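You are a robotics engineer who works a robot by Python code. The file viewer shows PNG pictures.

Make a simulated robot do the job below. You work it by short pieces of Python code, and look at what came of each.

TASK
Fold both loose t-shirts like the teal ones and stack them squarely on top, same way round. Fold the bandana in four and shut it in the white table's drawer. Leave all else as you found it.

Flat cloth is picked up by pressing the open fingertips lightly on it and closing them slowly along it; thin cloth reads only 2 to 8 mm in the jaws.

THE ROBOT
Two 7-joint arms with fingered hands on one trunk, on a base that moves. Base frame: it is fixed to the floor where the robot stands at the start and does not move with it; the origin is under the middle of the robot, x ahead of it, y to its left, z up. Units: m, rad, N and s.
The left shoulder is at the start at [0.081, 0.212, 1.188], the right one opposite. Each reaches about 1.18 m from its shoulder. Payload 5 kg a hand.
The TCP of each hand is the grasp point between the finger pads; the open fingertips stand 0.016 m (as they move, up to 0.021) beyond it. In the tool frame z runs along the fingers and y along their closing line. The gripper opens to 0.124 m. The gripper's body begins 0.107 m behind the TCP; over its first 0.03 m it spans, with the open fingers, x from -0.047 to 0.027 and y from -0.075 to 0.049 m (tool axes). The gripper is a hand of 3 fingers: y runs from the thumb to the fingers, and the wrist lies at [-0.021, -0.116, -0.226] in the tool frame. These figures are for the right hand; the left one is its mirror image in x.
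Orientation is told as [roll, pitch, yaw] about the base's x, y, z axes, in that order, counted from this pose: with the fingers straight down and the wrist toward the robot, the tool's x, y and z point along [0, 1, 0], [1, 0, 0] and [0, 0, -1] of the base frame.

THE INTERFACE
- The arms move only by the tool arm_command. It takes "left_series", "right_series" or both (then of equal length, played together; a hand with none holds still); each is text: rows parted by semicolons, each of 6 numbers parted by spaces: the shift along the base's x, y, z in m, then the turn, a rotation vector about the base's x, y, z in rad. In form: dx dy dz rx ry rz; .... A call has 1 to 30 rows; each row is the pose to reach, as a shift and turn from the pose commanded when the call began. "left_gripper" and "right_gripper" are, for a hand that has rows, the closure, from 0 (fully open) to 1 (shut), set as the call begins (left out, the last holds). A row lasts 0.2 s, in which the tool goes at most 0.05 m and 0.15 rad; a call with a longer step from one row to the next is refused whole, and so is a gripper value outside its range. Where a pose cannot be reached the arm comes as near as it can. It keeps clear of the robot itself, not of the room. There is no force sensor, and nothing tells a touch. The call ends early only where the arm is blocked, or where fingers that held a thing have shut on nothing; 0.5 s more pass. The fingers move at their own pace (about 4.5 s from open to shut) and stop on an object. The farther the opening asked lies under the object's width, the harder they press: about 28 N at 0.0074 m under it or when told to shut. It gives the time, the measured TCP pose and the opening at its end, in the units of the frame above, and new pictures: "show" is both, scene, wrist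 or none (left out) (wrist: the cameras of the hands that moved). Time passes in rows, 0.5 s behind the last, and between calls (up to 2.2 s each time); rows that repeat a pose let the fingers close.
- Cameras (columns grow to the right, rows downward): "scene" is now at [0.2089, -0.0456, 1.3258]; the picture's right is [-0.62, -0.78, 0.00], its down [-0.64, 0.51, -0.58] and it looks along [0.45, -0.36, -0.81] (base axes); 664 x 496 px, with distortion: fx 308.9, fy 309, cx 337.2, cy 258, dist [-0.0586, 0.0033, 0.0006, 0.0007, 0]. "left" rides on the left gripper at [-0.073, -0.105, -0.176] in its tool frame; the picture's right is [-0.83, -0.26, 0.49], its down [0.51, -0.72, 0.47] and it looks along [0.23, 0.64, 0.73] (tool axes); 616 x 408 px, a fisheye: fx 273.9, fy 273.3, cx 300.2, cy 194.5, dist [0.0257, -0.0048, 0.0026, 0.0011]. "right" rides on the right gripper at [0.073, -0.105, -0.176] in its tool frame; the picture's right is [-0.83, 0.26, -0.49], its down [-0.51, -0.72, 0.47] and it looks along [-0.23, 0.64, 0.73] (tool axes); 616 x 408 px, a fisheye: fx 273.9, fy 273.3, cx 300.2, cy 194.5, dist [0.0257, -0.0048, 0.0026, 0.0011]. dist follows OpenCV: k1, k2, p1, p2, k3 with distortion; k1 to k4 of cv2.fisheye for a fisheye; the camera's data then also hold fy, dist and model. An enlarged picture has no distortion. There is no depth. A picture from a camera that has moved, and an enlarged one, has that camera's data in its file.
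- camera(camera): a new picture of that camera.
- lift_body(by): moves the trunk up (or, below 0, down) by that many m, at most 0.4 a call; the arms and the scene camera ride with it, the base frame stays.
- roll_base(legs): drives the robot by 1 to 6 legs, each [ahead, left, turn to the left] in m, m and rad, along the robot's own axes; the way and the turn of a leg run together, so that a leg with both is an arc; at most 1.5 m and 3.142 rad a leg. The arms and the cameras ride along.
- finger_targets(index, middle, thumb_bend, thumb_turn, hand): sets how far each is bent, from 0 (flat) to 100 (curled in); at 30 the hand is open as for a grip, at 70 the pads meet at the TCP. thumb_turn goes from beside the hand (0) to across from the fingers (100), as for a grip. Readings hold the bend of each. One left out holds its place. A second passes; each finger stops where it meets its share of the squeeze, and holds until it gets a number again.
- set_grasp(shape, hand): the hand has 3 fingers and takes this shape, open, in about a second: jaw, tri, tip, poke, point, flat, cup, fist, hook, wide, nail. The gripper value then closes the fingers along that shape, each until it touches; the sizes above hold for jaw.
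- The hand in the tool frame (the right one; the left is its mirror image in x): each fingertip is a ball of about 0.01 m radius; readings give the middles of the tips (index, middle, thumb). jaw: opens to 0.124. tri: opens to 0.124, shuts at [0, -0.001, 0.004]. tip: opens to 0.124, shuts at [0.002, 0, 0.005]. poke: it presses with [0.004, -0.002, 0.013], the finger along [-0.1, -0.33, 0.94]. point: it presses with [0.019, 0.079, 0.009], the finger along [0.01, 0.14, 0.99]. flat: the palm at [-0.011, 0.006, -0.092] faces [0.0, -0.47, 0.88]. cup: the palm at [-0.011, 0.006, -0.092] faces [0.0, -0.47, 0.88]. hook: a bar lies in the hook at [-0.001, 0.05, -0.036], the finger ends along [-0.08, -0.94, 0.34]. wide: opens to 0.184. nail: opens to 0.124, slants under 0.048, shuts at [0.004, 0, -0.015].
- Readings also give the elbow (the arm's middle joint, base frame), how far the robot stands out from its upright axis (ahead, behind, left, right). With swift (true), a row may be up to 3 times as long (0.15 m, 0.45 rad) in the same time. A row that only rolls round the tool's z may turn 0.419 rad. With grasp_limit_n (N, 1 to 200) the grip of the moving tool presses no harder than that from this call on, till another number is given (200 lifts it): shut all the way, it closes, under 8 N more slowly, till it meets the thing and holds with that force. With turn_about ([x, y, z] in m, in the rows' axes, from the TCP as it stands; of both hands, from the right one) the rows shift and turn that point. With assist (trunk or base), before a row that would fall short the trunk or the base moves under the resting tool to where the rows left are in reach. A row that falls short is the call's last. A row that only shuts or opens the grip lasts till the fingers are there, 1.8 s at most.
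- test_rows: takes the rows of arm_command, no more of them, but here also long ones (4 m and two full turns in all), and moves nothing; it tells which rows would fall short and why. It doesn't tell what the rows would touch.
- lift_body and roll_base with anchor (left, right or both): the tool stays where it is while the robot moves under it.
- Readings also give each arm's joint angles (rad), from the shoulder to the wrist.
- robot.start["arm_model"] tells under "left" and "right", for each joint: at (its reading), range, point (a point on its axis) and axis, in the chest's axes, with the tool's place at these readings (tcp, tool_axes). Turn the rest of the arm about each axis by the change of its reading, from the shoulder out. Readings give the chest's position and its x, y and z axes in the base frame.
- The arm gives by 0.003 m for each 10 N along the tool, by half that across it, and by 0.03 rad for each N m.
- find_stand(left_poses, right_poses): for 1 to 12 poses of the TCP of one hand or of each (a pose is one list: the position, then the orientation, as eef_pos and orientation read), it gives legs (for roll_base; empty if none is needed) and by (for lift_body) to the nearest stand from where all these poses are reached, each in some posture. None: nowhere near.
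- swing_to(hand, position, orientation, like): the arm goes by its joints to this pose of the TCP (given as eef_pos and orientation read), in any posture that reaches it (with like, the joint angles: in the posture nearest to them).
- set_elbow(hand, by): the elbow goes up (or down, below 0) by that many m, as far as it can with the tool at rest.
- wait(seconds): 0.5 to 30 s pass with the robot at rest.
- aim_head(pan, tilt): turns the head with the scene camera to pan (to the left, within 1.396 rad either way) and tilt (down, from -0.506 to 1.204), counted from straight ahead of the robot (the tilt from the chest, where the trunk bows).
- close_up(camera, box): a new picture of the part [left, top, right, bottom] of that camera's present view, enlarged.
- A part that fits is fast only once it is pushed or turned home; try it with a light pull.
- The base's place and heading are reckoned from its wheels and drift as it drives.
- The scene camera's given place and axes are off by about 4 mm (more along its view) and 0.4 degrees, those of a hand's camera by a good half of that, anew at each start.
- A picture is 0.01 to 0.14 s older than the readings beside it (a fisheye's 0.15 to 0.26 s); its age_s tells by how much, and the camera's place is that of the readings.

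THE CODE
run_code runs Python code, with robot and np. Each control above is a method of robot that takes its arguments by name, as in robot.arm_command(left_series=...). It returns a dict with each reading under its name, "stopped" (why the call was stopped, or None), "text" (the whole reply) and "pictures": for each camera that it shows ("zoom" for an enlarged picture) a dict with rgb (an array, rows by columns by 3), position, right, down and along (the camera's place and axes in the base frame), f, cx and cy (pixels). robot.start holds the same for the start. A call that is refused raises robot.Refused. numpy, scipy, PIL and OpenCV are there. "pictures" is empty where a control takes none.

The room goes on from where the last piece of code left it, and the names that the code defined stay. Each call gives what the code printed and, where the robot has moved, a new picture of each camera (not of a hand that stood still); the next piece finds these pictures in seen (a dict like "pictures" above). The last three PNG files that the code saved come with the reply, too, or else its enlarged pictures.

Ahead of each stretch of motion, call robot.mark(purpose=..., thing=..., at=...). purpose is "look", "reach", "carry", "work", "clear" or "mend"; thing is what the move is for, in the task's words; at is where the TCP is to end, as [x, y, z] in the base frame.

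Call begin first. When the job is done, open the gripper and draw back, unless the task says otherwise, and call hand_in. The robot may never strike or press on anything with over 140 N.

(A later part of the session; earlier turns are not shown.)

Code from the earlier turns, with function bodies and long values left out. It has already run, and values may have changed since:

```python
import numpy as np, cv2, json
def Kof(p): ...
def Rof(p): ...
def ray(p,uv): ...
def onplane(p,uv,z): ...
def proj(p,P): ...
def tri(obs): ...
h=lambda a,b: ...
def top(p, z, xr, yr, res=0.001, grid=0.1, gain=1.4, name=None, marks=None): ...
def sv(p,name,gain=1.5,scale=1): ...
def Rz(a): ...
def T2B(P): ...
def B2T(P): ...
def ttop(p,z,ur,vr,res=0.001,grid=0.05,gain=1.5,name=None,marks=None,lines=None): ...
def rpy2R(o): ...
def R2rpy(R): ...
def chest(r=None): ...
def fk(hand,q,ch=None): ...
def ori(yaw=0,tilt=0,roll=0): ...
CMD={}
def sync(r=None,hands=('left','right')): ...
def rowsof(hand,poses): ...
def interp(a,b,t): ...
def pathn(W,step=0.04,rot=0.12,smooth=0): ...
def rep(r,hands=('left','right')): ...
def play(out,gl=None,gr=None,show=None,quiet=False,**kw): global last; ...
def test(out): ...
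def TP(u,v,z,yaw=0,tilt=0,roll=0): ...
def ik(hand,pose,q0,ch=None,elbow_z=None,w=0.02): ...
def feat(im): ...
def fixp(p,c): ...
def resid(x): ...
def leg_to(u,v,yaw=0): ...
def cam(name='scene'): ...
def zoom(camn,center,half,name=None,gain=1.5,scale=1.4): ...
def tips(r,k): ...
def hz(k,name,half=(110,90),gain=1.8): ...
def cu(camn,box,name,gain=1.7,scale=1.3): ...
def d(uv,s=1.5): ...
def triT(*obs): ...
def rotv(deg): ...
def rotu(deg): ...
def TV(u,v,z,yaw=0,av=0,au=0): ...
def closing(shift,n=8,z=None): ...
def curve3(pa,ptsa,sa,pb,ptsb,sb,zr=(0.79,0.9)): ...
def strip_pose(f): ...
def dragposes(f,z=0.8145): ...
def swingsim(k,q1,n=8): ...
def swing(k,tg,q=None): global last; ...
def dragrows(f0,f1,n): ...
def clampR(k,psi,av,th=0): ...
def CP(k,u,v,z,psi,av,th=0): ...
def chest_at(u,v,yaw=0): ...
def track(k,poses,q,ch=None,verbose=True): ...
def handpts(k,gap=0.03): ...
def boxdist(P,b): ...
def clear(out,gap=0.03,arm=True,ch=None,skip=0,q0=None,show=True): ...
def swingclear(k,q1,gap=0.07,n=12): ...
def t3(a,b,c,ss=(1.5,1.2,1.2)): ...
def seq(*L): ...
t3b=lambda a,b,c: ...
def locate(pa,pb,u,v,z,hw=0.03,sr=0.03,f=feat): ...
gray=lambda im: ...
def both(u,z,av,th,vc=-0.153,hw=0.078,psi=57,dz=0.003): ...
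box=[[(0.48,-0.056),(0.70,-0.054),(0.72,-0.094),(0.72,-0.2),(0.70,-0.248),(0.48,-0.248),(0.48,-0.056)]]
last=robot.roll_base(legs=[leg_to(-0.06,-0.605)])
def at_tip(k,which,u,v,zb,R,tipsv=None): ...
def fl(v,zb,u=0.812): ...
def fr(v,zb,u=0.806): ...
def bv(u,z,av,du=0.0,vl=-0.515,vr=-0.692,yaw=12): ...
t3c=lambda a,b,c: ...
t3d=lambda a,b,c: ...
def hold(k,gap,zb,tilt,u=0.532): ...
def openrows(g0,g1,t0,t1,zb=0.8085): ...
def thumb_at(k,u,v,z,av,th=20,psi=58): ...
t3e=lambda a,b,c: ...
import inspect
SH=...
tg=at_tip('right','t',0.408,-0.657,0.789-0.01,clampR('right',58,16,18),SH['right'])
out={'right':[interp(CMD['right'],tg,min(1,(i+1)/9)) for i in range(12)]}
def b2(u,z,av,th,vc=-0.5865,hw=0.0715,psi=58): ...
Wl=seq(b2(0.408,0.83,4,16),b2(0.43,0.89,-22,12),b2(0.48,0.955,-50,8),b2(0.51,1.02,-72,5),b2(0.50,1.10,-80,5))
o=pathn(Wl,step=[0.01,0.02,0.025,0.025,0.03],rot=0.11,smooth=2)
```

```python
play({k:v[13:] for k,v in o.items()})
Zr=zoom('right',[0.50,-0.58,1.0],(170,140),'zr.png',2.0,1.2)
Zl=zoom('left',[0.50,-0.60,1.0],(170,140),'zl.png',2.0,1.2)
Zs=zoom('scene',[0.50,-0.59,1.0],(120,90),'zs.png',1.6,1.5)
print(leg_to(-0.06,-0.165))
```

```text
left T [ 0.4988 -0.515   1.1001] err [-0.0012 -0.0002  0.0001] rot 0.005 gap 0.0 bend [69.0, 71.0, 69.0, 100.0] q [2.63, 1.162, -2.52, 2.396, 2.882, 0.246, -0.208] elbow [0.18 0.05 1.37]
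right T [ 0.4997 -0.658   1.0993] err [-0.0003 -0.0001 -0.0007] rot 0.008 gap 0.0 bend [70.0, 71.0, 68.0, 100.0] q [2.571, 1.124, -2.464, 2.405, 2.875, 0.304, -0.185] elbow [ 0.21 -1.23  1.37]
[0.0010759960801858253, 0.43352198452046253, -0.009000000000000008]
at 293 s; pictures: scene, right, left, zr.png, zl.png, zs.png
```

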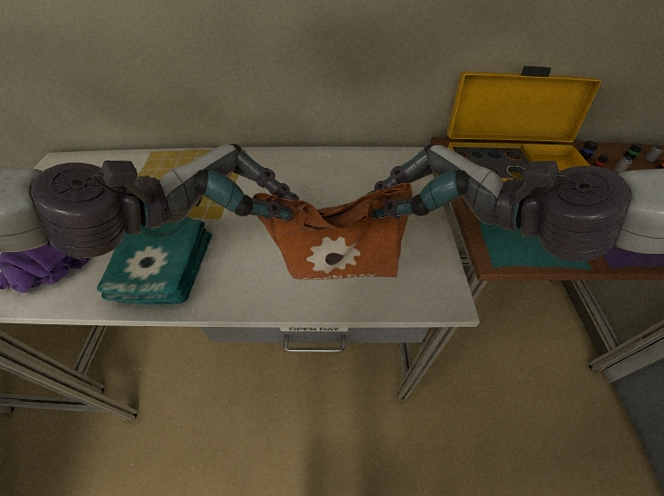

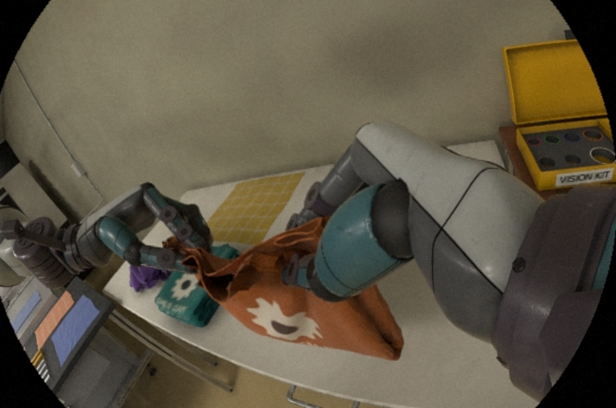

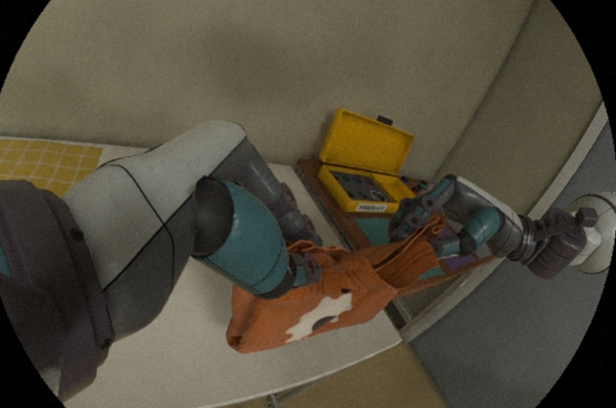

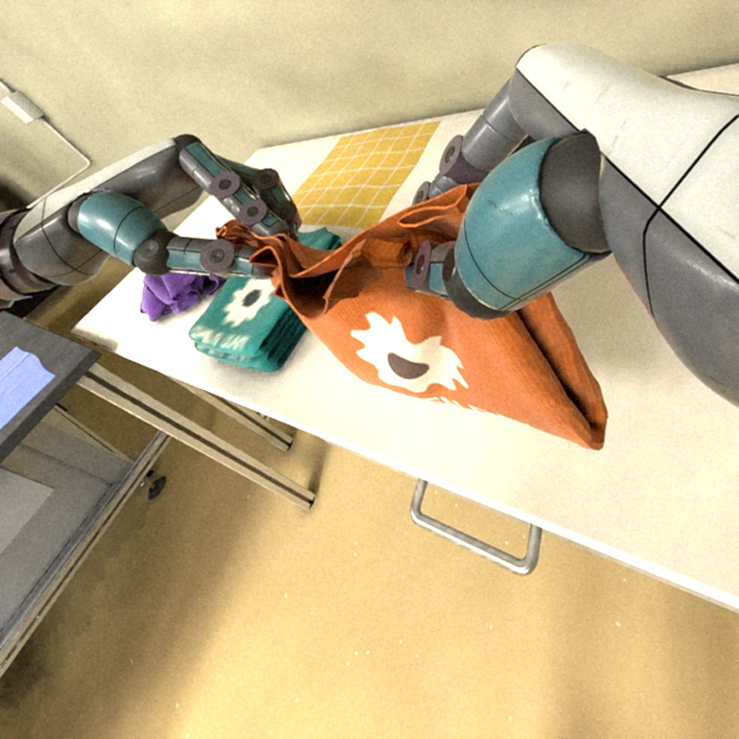

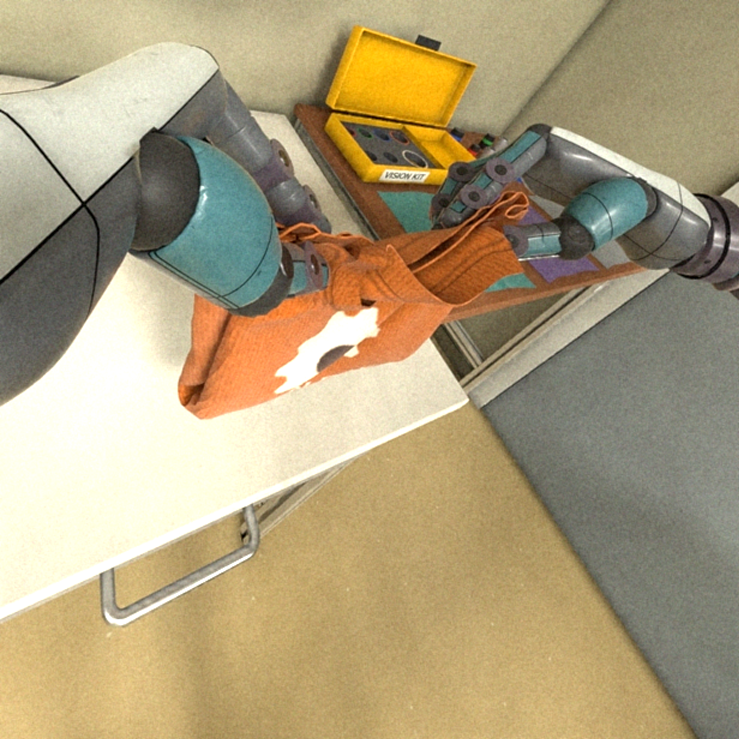

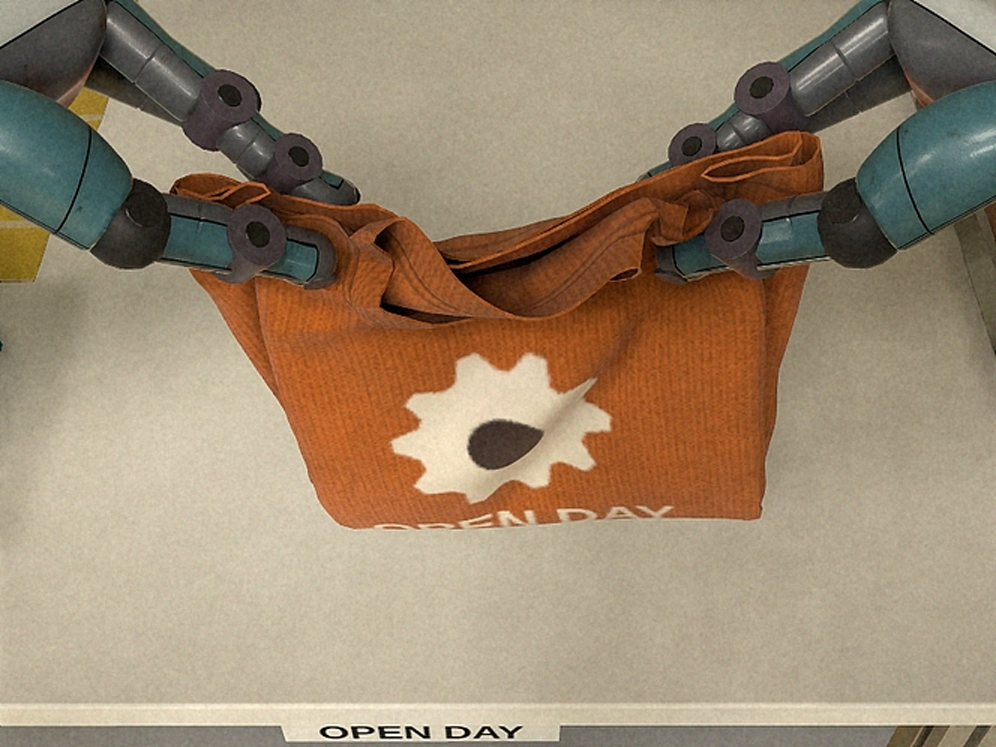

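```python
print('bottom R',t3((760,520),(600,448),None)); print('bottom L',t3((338,528),None,(198,417)))
print('gear',t3((505,445),(405,367),(335,358)))
last=robot.roll_base(legs=[leg_to(-0.06,-0.165)]); sync(); rep(last); print(last['robot x, y, heading'])
p=cam('scene'); ttop(p,0.853,(0.40,0.80),(-0.35,0.05),name='top.png',lines=box) if False else None
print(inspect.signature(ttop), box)
Zs=zoom('scene',[0.55,-0.15,0.92],(120,90),'zs.png',1.6,1.5)
```

```text
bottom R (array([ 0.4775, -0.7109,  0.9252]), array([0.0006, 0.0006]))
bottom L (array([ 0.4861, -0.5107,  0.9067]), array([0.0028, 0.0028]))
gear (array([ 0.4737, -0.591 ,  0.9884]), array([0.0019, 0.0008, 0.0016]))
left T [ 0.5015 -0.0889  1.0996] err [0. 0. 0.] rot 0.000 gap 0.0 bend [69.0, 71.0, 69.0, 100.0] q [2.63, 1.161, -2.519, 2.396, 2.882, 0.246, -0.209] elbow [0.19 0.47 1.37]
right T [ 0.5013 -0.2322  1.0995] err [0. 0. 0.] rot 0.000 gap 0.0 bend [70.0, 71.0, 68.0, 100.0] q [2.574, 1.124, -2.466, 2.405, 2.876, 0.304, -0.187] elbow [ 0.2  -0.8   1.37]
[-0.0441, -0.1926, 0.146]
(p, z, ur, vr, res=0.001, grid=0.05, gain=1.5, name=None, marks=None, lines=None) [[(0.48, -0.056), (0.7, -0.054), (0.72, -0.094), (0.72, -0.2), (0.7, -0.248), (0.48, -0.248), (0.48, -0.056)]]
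at 297 s; pictures: scene, right, left, zs.png
```

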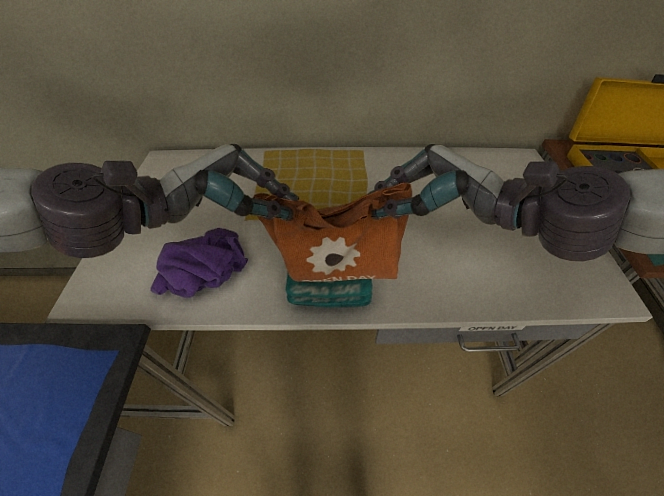

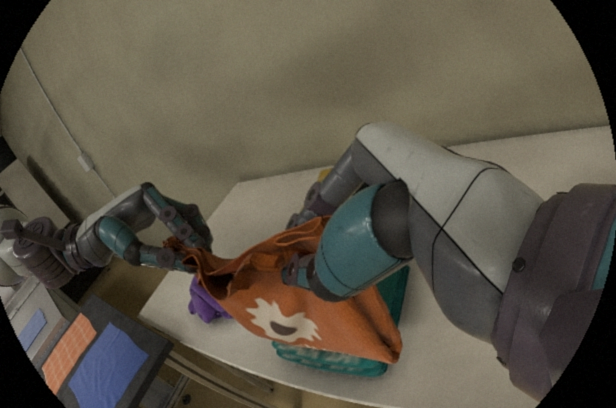

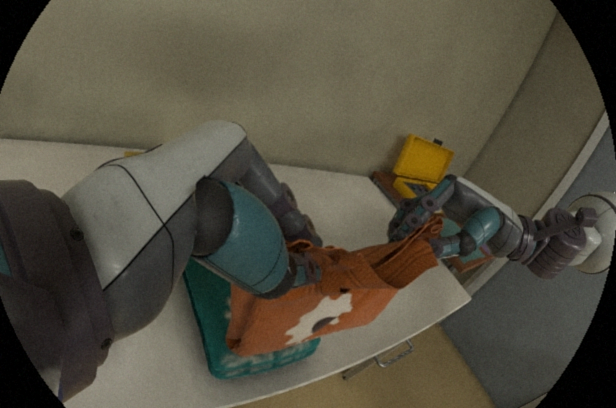

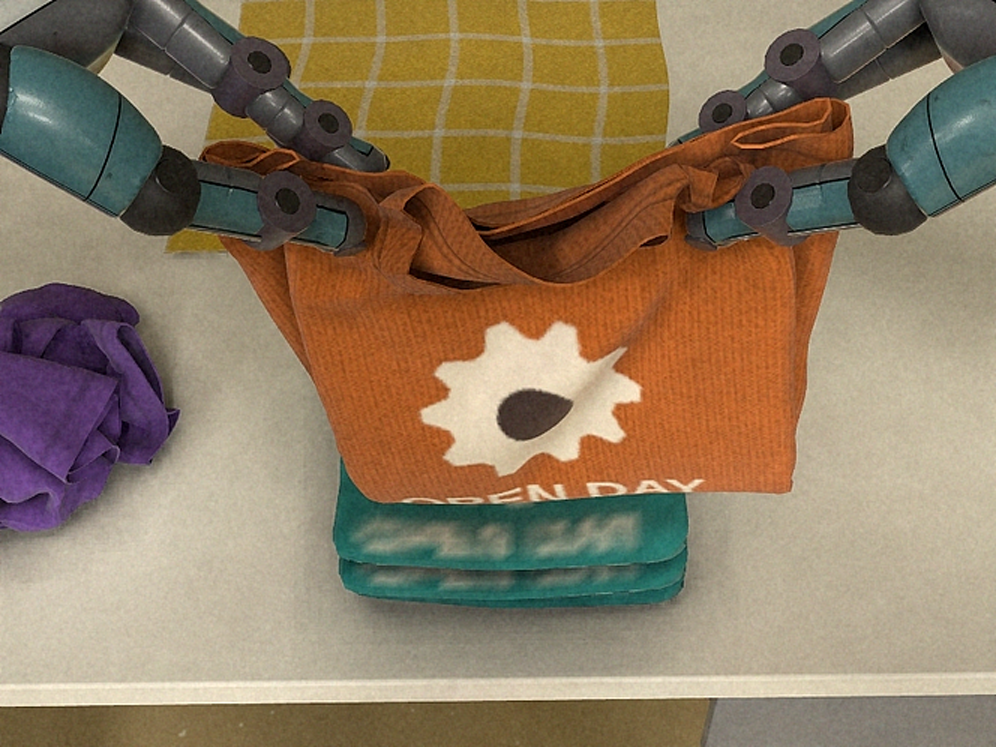

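```python
for uv in ((335,545),(688,532)): print(B2T(onplane(Zs,[d(uv,1.5)],0.845)).round(3))
def b3(u,z,av,phi,vc=-0.148,tw=0.0065,hw=0.0715,psi=58,th=5):
    # tw: the right hand is set back toward the fold end, the left forward, to square the packet
    e=np.array([np.sin(np.radians(phi)),np.cos(np.radians(phi))])*tw
    return {'left':CP('left',u+e[0],vc+hw,z+e[1],psi,av,th),'right':CP('right',u-e[0],vc-hw,z-e[1],psi,av,th)}
Wl=seq(b3(0.503,1.07,-82,0),b3(0.512,1.042,-86,8),b3(0.545,1.028,-98,20),b3(0.597,1.0,-113,40),b3(0.640,0.957,-126,60),b3(0.662,0.915,-133,75))
o=pathn(Wl,step=[0.012,0.012,0.015,0.018,0.018,0.015],rot=0.11,smooth=2); test(o); clear(o,gap=0.004)
print(len(o['left']))
```

```text
[[ 0.495 -0.06   0.845]]
[[ 0.503 -0.248  0.845]]
22 rows: every row is in reach
left fingertips at the last pose, as now bent (base frame): [[0.671, 0.0, 0.917], [0.658, 0.01, 0.901], [0.651, 0.005, 0.926]]
right fingertips at the last pose, as now bent (base frame): [[0.678, -0.125, 0.915], [0.667, -0.14, 0.898], [0.659, -0.136, 0.922]]
left clear {'teal': (0.027, 21, 4)} ik worst 0.0013 q end [ 2.18  0.74 -2.32  1.56  2.83 -0.58  0.53]
right clear {'teal': (0.023, 21, 4)} ik worst 0.0 q end [ 2.17  0.69 -2.32  1.6   2.83 -0.51  0.57]
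22
at 297 s; pictures: scene
```

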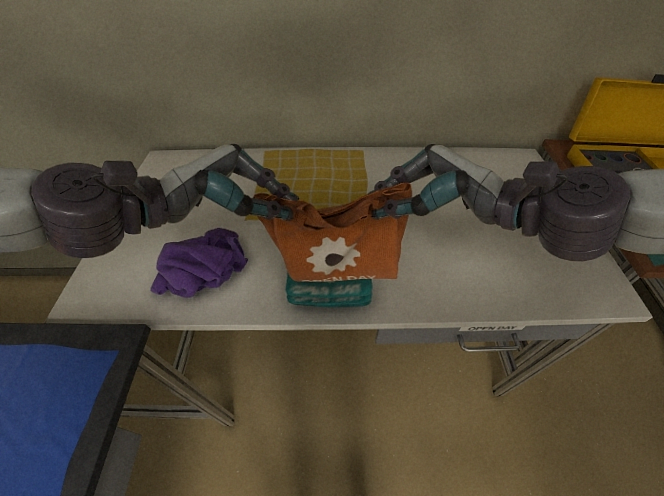

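```python
play({k:v[:4] for k,v in o.items()})
Zs=zoom('scene',[0.52,-0.15,0.90],(90,68),'zs.png',1.6,1.5)
Zr=zoom('right',[0.50,-0.20,0.87],(90,75),'zr.png',1.8,1.2)
Zl=zoom('left',[0.50,-0.10,0.87],(90,75),'zl.png',1.8,1.2)
```

```text
left T [ 0.5042 -0.0788  1.075 ] err [ 0.0002 -0.0011 -0.0002] rot 0.008 gap 0.0 bend [69.0, 71.0, 69.0, 100.0] q [2.571, 1.183, -2.51, 2.37, 2.847, 0.225, -0.202] elbow [0.19 0.48 1.35]
right T [ 0.5032 -0.2217  1.064 ] err [-0.0004 -0.0011  0.0006] rot 0.004 gap 0.0 bend [70.0, 71.0, 68.0, 100.0] q [2.45, 1.086, -2.414, 2.374, 2.82, 0.325, -0.152] elbow [ 0.23 -0.79  1.35]
at 301 s; pictures: scene, right, left, zs.png, zr.png, zl.png
```

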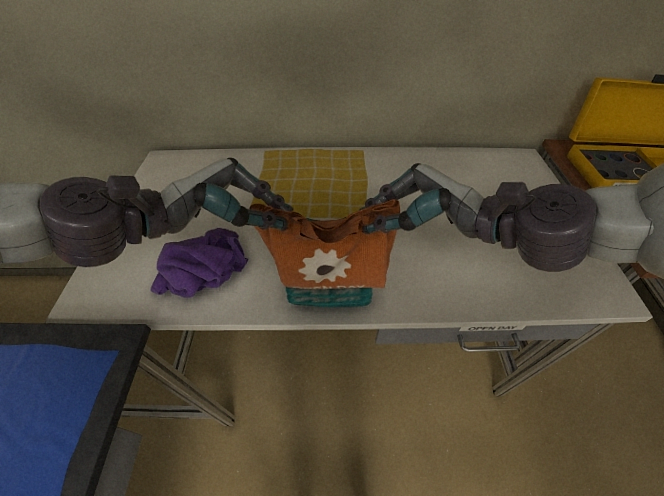

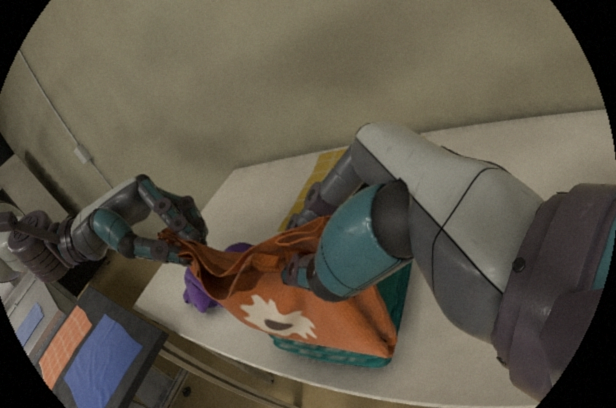

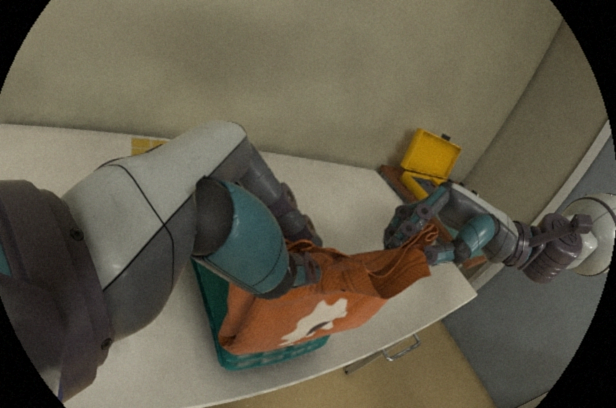

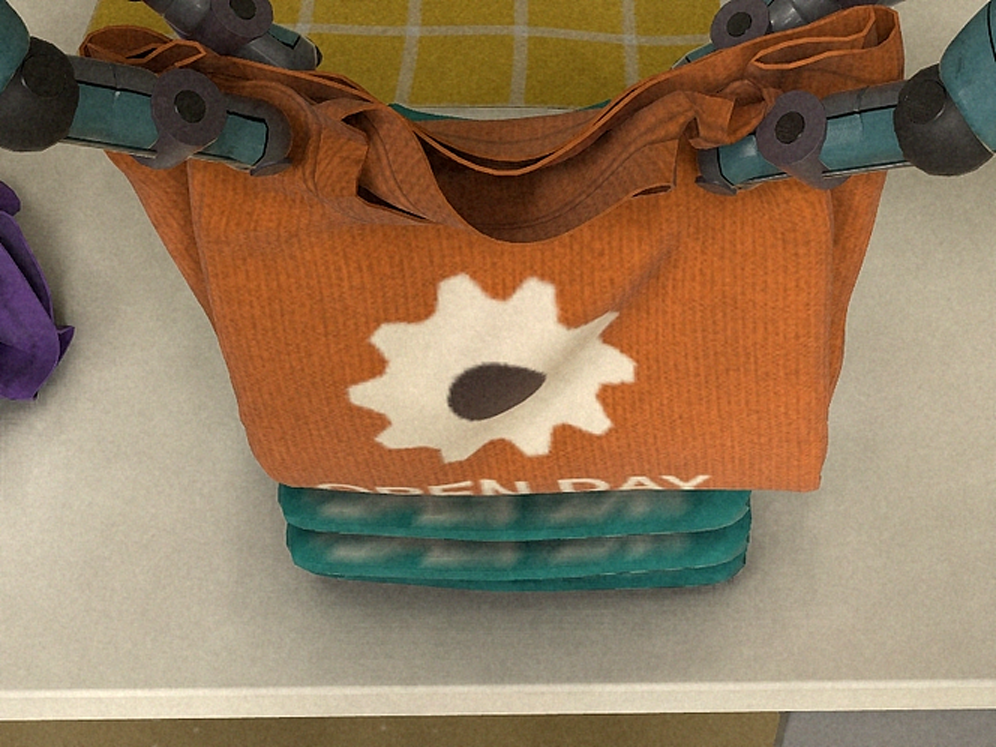

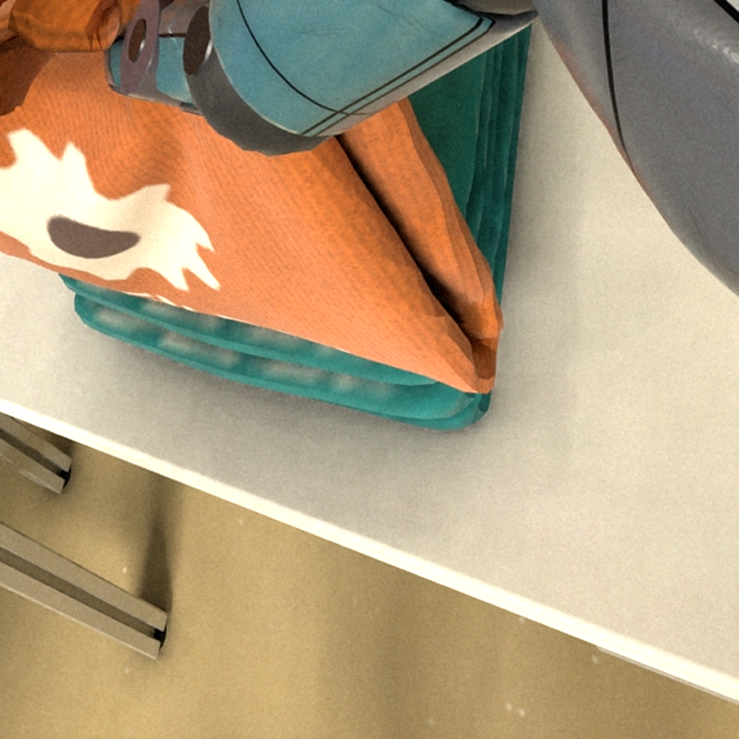

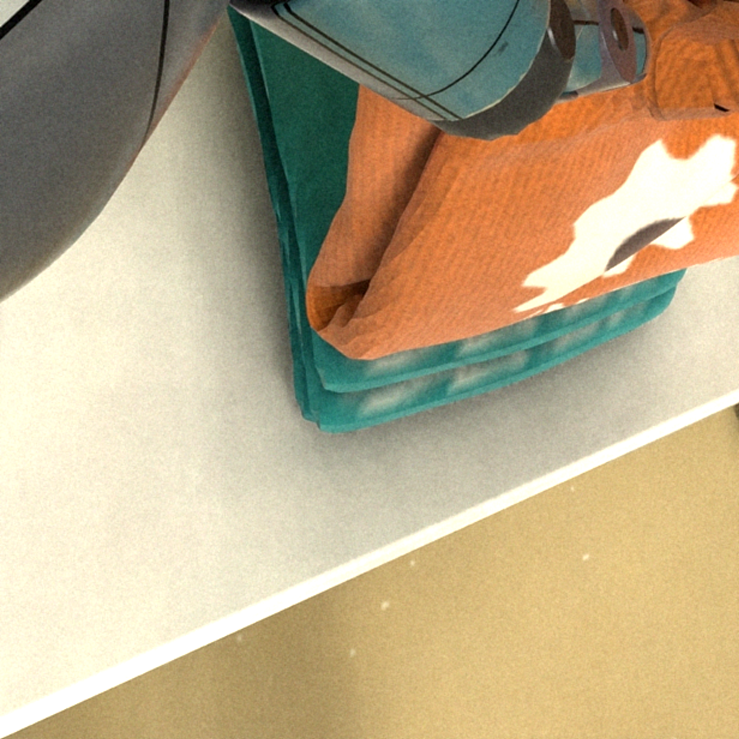

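```python
print('bottom R',t3((818,490),(487,392),None)); print('bottom L',t3((275,482),None,(352,358)))
print('teal top L',t3((287,522),None,(325,388)),'teal 2 L',t3((295,568),None,(325,430)))
print('teal 2 R',t3((740,560),(455,425),None))
print('gear',t3((495,392),(92,237),(645,242)))
```

```text
bottom R (array([ 0.4815, -0.2667,  0.8826]), array([0.0024, 0.0024]))
bottom L (array([ 0.4845, -0.0656,  0.8836]), array([0.0022, 0.0022]))
teal top L (array([ 0.4875, -0.065 ,  0.8492]), array([0.0016, 0.0016])) teal 2 L (array([ 0.4779, -0.0674,  0.8313]), array([0.0023, 0.0023]))
teal 2 R (array([ 0.4837, -0.2428,  0.8258]), array([0.0015, 0.0015]))
gear (array([ 0.4742, -0.1499,  0.9569]), array([0.0027, 0.0016, 0.0013]))
at 301 s; pictures: none, as the robot has not moved
```

```python
Wl=seq(b3(0.511,1.042,-86,8,vc=-0.140),b3(0.543,1.026,-98,20,vc=-0.141),b3(0.596,0.998,-113,40,vc=-0.143),b3(0.640,0.956,-126,60,vc=-0.146),b3(0.660,0.918,-133,75,vc=-0.148))
o=pathn(Wl,step=[0.010,0.014,0.018,0.018,0.015],rot=0.11,smooth=2); test(o)
play(o)
Zs=zoom('scene',[0.60,-0.15,0.88],(90,68),'zs.png',1.6,1.5)
Zr=zoom('right',[0.58,-0.18,0.87],(130,105),'zr.png',1.8,1.2)
Zl=zoom('left',[0.58,-0.12,0.87],(130,105),'zl.png',1.8,1.2)
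```

```text
17 rows: every row is in reach
left fingertips at the last pose, as now bent (base frame): [[0.669, 0.0, 0.92], [0.656, 0.01, 0.904], [0.649, 0.004, 0.929]]
right fingertips at the last pose, as now bent (base frame): [[0.676, -0.125, 0.918], [0.665, -0.14, 0.901], [0.657, -0.136, 0.925]]
left T [ 0.6667 -0.0775  0.9209] err [ 0.0005 -0.0009  0.0012] rot 0.003 gap 0.0 bend [70.0, 71.0, 70.0, 100.0] q [1.965, 0.845, -1.97, 1.569, 2.416, -0.674, 0.827] elbow [0.35 0.38 1.24]
right T [ 0.6535 -0.2209  0.9165] err [ 0.     -0.0014  0.0002] rot 0.003 gap 0.0 bend [70.0, 71.0, 68.0, 100.0] q [2.0, 0.785, -2.03, 1.611, 2.423, -0.593, 0.866] elbow [ 0.36 -0.7   1.25]
at 307 s; pictures: scene, right, left, zs.png, zr.png, zl.png
```

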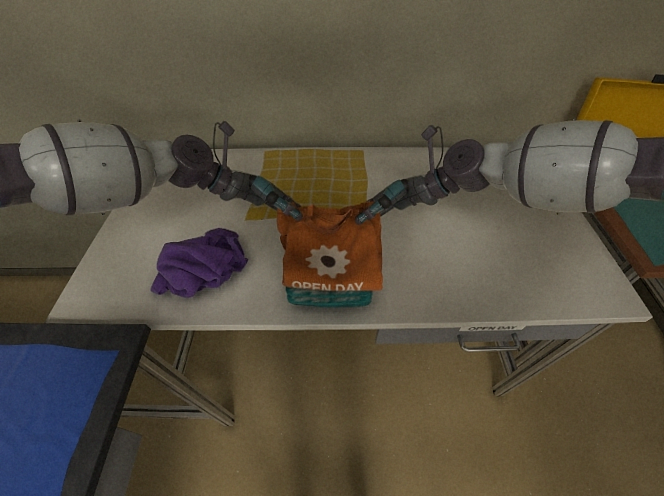

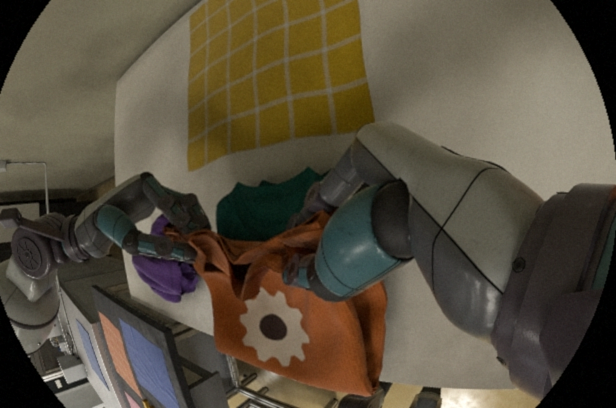

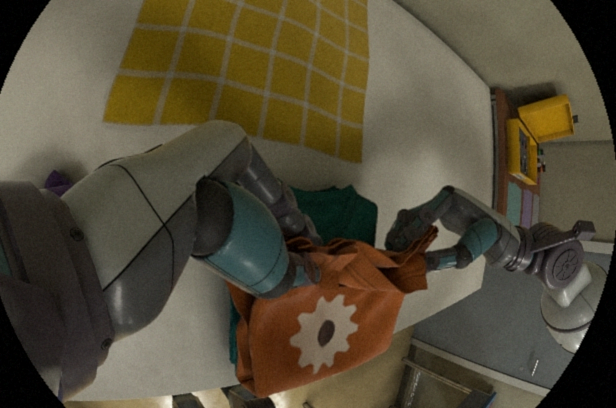

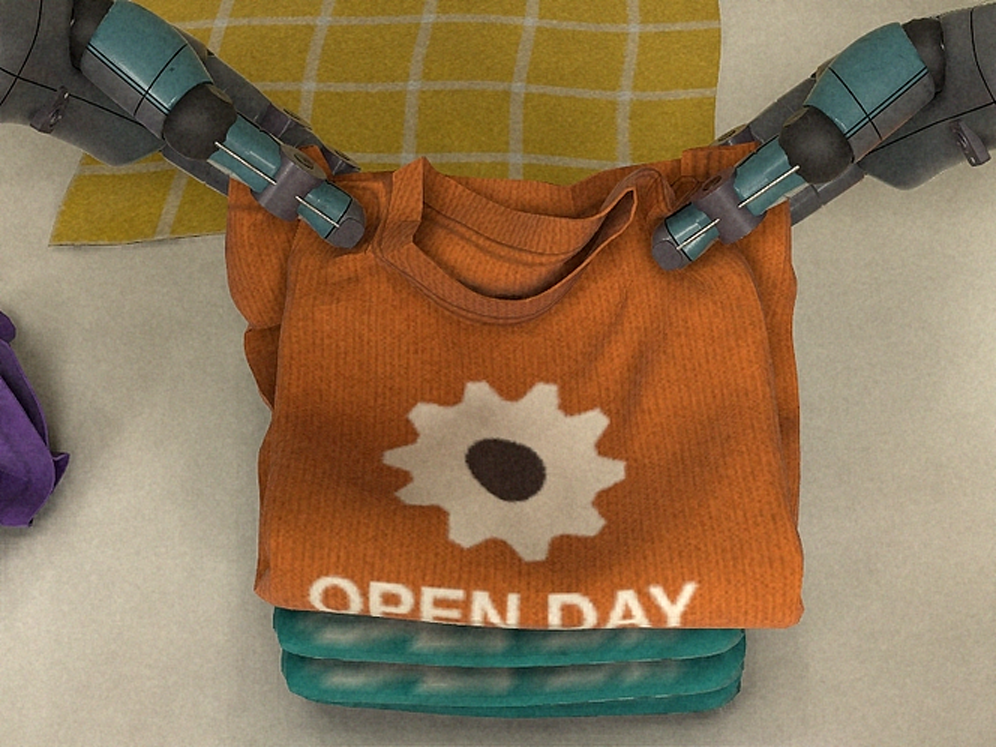

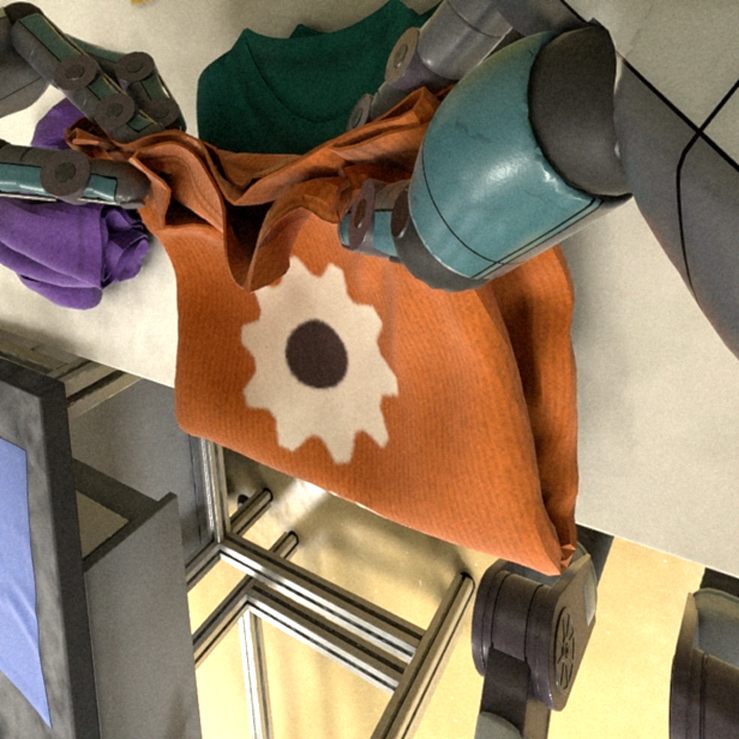

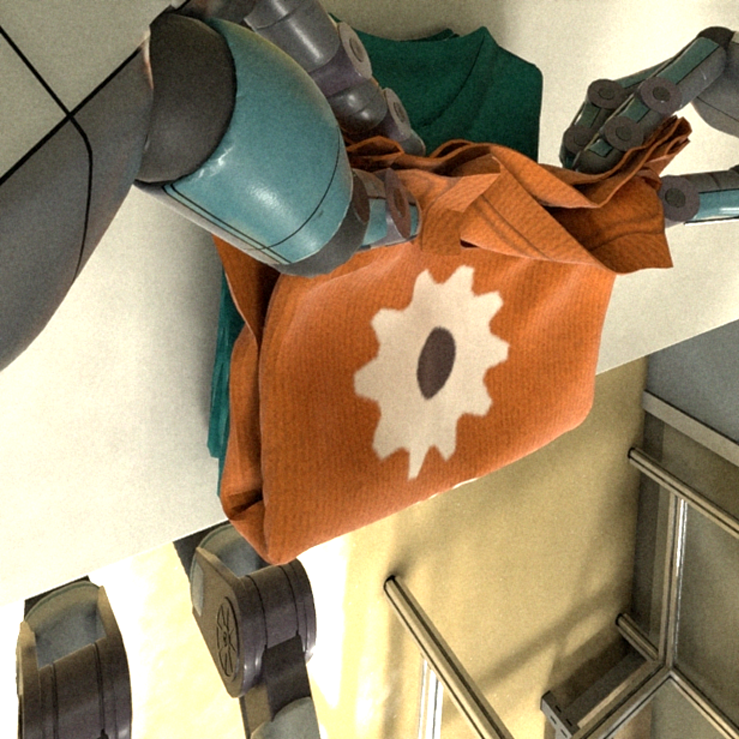

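```python
print('near R',t3((798,625),(562,572),None)); print('near L',t3((260,598),None,(275,562)))
print('gear',t3((505,468),(317,353),(436,362)))
print('neck L',t3((425,157),(190,135),(498,175)),'neck R',t3((633,188),(283,285),(672,266)))
print('hem corner R',t3((758,143),None,(688,120)),'hem corner L',t3((318,145),(68,130),None))
ttop(Zs,0.89,(0.44,0.78),(-0.32,0.02),res=0.0005,name='top.png',lines=[[(a,b-0.003) for a,b in box[0]]])
```

```text
near R (array([ 0.485 , -0.2625,  0.8693]), array([0.0021, 0.0021]))
near L (array([ 0.49  , -0.0659,  0.8838]), array([0.0063, 0.0063]))
gear (array([ 0.5555, -0.1519,  0.8793]), array([0.0024, 0.0017, 0.0022]))
neck L (array([ 0.6698, -0.1245,  0.9339]), array([0.009 , 0.0097, 0.0067])) neck R (array([ 0.6285, -0.2065,  0.9615]), array([0.0043, 0.0039, 0.0037]))
hem corner R (array([ 0.6866, -0.2592,  0.9364]), array([0.0028, 0.0028])) hem corner L (array([ 0.6768, -0.0708,  0.9448]), array([0.0034, 0.0034]))
at 307 s; pictures: top.png
```

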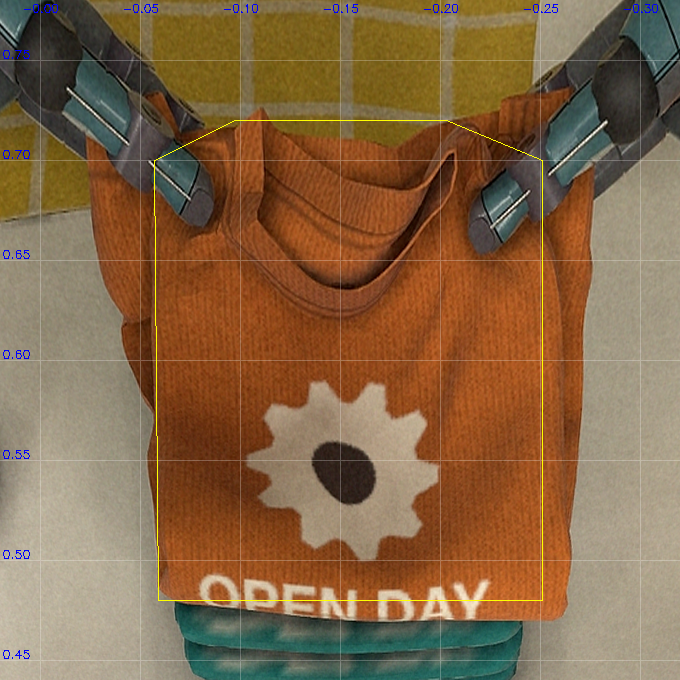

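```python
fin=b3(0.672,0.894,-143,85,vc=-0.150,tw=0.004)
o1=pathn(seq(fin),step=0.007,rot=0.06); test(o1); clear(o1,gap=0.004)
def opened(fin,g): return {k:(fin[k][0]-fin[k][1][:,1]*g/2,fin[k][1]) for k in fin}
op=opened(fin,0.032)
def away(P,du,dv,dz): return {k:(P[k][0]+T2B([du,dv if k=='left' else -dv,dz])-T2B([0,0,0]),P[k][1]) for k in P}
sv_=dict(CMD); CMD.update(fin)
o2={k:[interp(fin[k],op[k],min(1,(i+1)/5)) for i in range(6)] for k in fin}
CMD.update(op)
o3=pathn(seq(away(op,0.03,0.035,-0.002),away(op,0.05,0.08,0.0),away(op,0.05,0.13,0.03)),step=[0.010,0.015,0.03],smooth=1)
CMD.update(sv_)
allo={k:o1[k]+o2[k]+o3[k] for k in o1}; test(allo); clear({k:o2[k][-1:]+o3[k] for k in o1},gap=0.032)
print(B2T(op['left'][0]),B2T(op['right'][0]))
```

```text
4 rows: every row is in reach
left fingertips at the last pose, as now bent (base frame): [[0.679, -0.001, 0.894], [0.664, 0.01, 0.88], [0.66, 0.003, 0.906]]
right fingertips at the last pose, as now bent (base frame): [[0.689, -0.125, 0.895], [0.676, -0.14, 0.879], [0.673, -0.136, 0.905]]
left clear {'teal': (0.003, 3, 4), 'table': (0.05, 3, 6)} ik worst 0.0 q end [ 1.92  0.77 -1.96  1.42  2.5  -0.83  0.84]
right clear {'teal': (0.002, 3, 4), 'table': (0.049, 3, 6)} ik worst 0.0 q end [ 1.94  0.71 -2.01  1.45  2.52 -0.76  0.87]
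21 rows: every row is in reach
left fingertips at the last pose, as now bent (base frame): [[0.7, 0.135, 0.937], [0.685, 0.146, 0.923], [0.681, 0.139, 0.949]]
right fingertips at the last pose, as now bent (base frame): [[0.75, -0.249, 0.938], [0.736, -0.264, 0.923], [0.733, -0.259, 0.948]]
left clear {'teal': (0.007, 0, 4)} ik worst 0.0 q end [ 1.94  0.84 -1.92  1.21  2.56 -1.09  0.7 ]
right clear {'teal': (0.007, 0, 4)} ik worst 0.0 q end [ 1.97  0.81 -1.96  1.28  2.57 -1.02  0.74]
[ 0.667  -0.0773  0.9075] [ 0.659  -0.2227  0.9068]
at 307 s; pictures: scene
```

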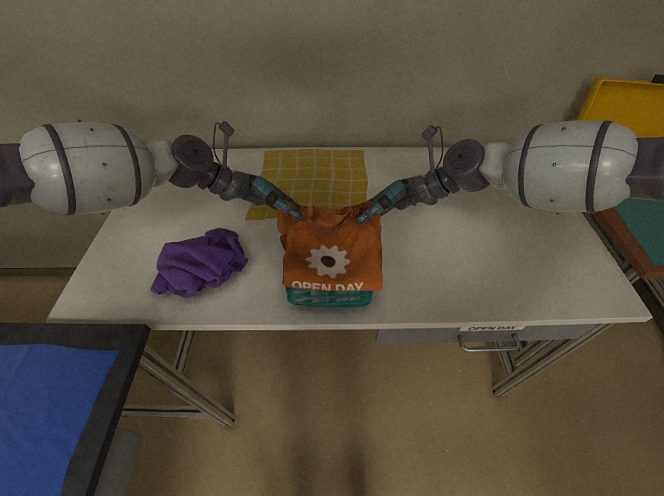

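```python
play(o1,quiet=True)
robot.mark(purpose='clear',thing='orange t-shirt on the stack',at=[float(x) for x in o3['left'][-1][0]])
play(o2,gl=0.74,gr=0.74)
Zs=zoom('scene',[0.60,-0.15,0.88],(90,68),'zs.png',1.6,1.5)
Zr=zoom('right',[0.66,-0.17,0.89],(110,90),'zr.png',1.8,1.2)
Zl=zoom('left',[0.66,-0.13,0.89],(110,90),'zl.png',1.8,1.2)
```

```text
left T [ 0.6676 -0.0799  0.9105] err [ 0.001  -0.0024  0.003 ] rot 0.010 gap 0.0348 bend [59.0, 57.0, 59.0, 100.0] q [1.929, 0.796, -1.941, 1.473, 2.459, -0.827, 0.888] elbow [0.36 0.36 1.23]
right T [ 0.6592 -0.2243  0.9088] err [ 0.0004 -0.0016  0.002 ] rot 0.007 gap 0.0342 bend [59.0, 57.0, 59.0, 100.0] q [1.934, 0.754, -1.951, 1.504, 2.443, -0.775, 0.941] elbow [ 0.37 -0.69  1.23]
at 310 s; pictures: scene, right, left, zs.png, zr.png, zl.png
```

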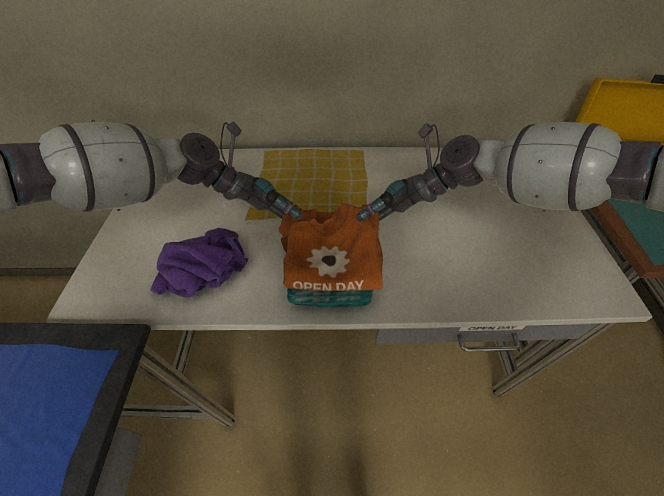

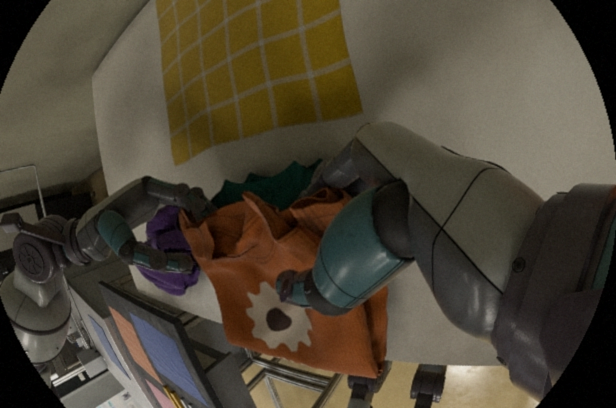

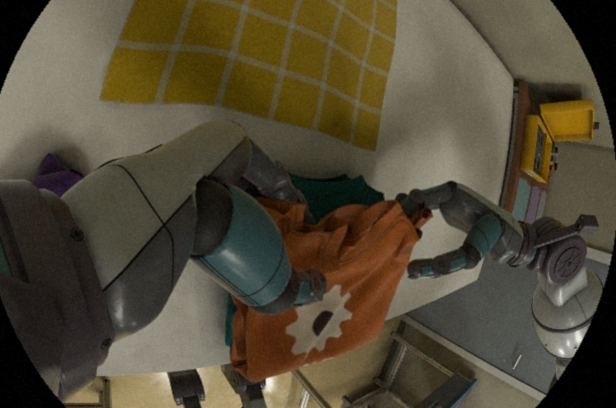

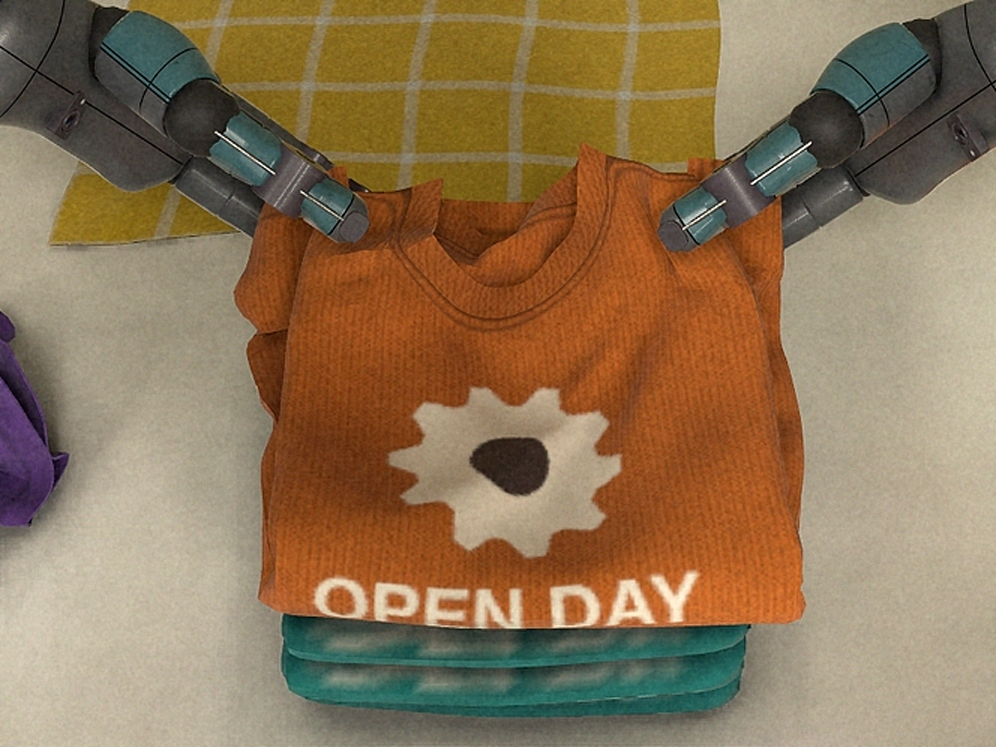

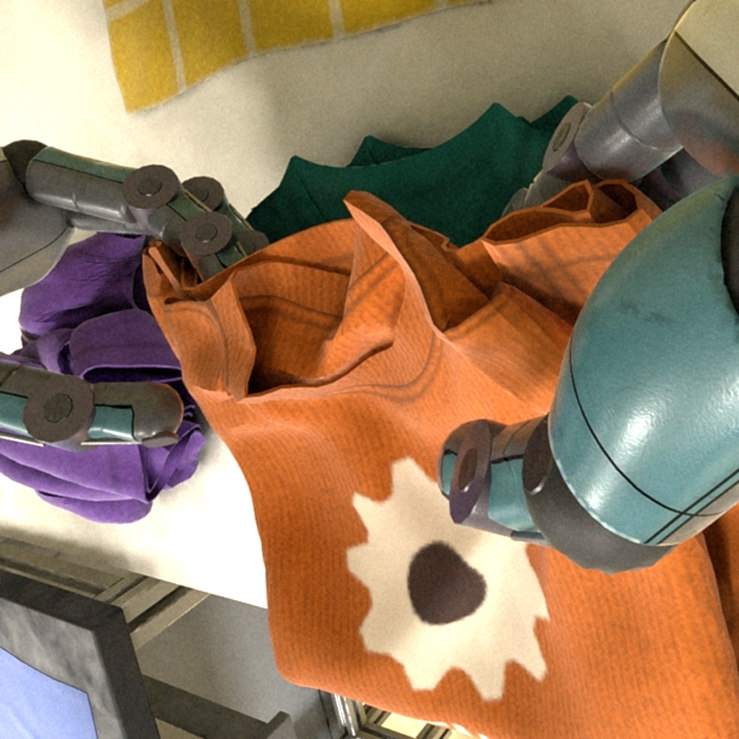

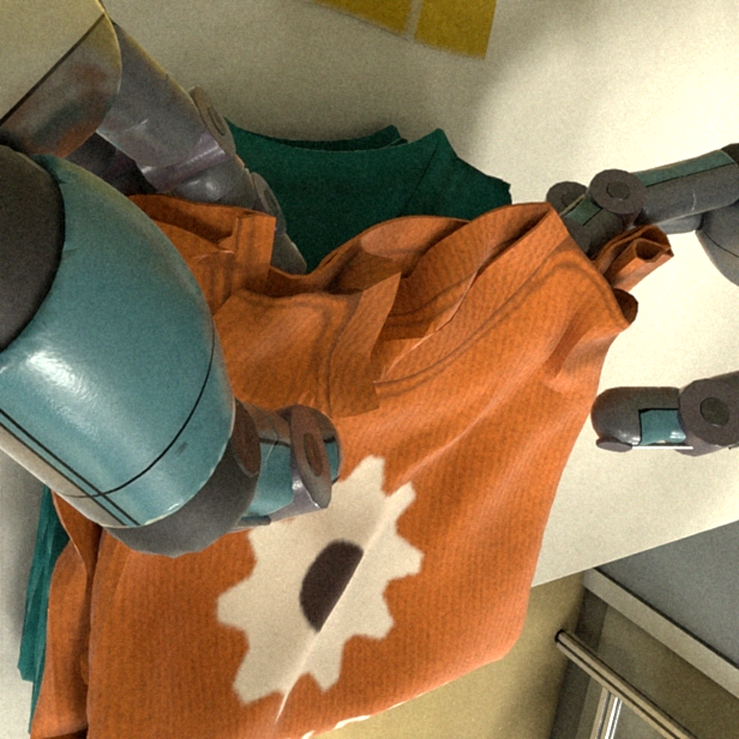

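```python
o3=pathn(seq(away(op,0.035,0.022,-0.003),away(op,0.06,0.06,0.0),away(op,0.065,0.12,0.035)),step=[0.010,0.014,0.03],smooth=1)
test(o3); clear(o3,gap=0.034)
play(o3)
Zs=zoom('scene',[0.60,-0.15,0.88],(90,68),'zs.png',1.6,1.5)
Zr=zoom('right',[0.62,-0.17,0.87],(110,90),'zr.png',1.8,1.2)
Zl=zoom('left',[0.62,-0.13,0.87],(110,90),'zl.png',1.8,1.2)
```

```text
12 rows: every row is in reach
left fingertips at the last pose, as now bent (base frame): [[0.73, 0.127, 0.925], [0.713, 0.138, 0.909], [0.693, 0.132, 0.965]]
right fingertips at the last pose, as now bent (base frame): [[0.775, -0.233, 0.924], [0.762, -0.247, 0.909], [0.742, -0.248, 0.963]]
left clear {'teal': (0.006, 3, 1)} ik worst 0.0 q end [ 1.92  0.81 -1.88  1.17  2.54 -1.12  0.72]
right clear {'teal': (0.006, 4, 1)} ik worst 0.0 q end [ 1.93  0.78 -1.88  1.23  2.52 -1.06  0.77]
left T [0.7326 0.0401 0.9432] err [ 0.0009 -0.0024  0.0007] rot 0.002 gap 0.0332 bend [59.0, 59.0, 59.0, 100.0] q [1.883, 0.817, -1.801, 1.175, 2.48, -1.133, 0.752] elbow [0.35 0.37 1.22]
right T [ 0.7238 -0.3437  0.9421] err [-0.0001 -0.0011  0.0003] rot 0.004 gap 0.033 bend [59.0, 60.0, 59.0, 100.0] q [1.894, 0.796, -1.817, 1.236, 2.471, -1.073, 0.803] elbow [ 0.36 -0.7   1.22]
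at 314 s; pictures: scene, right, left, zs.png, zr.png, zl.png
```

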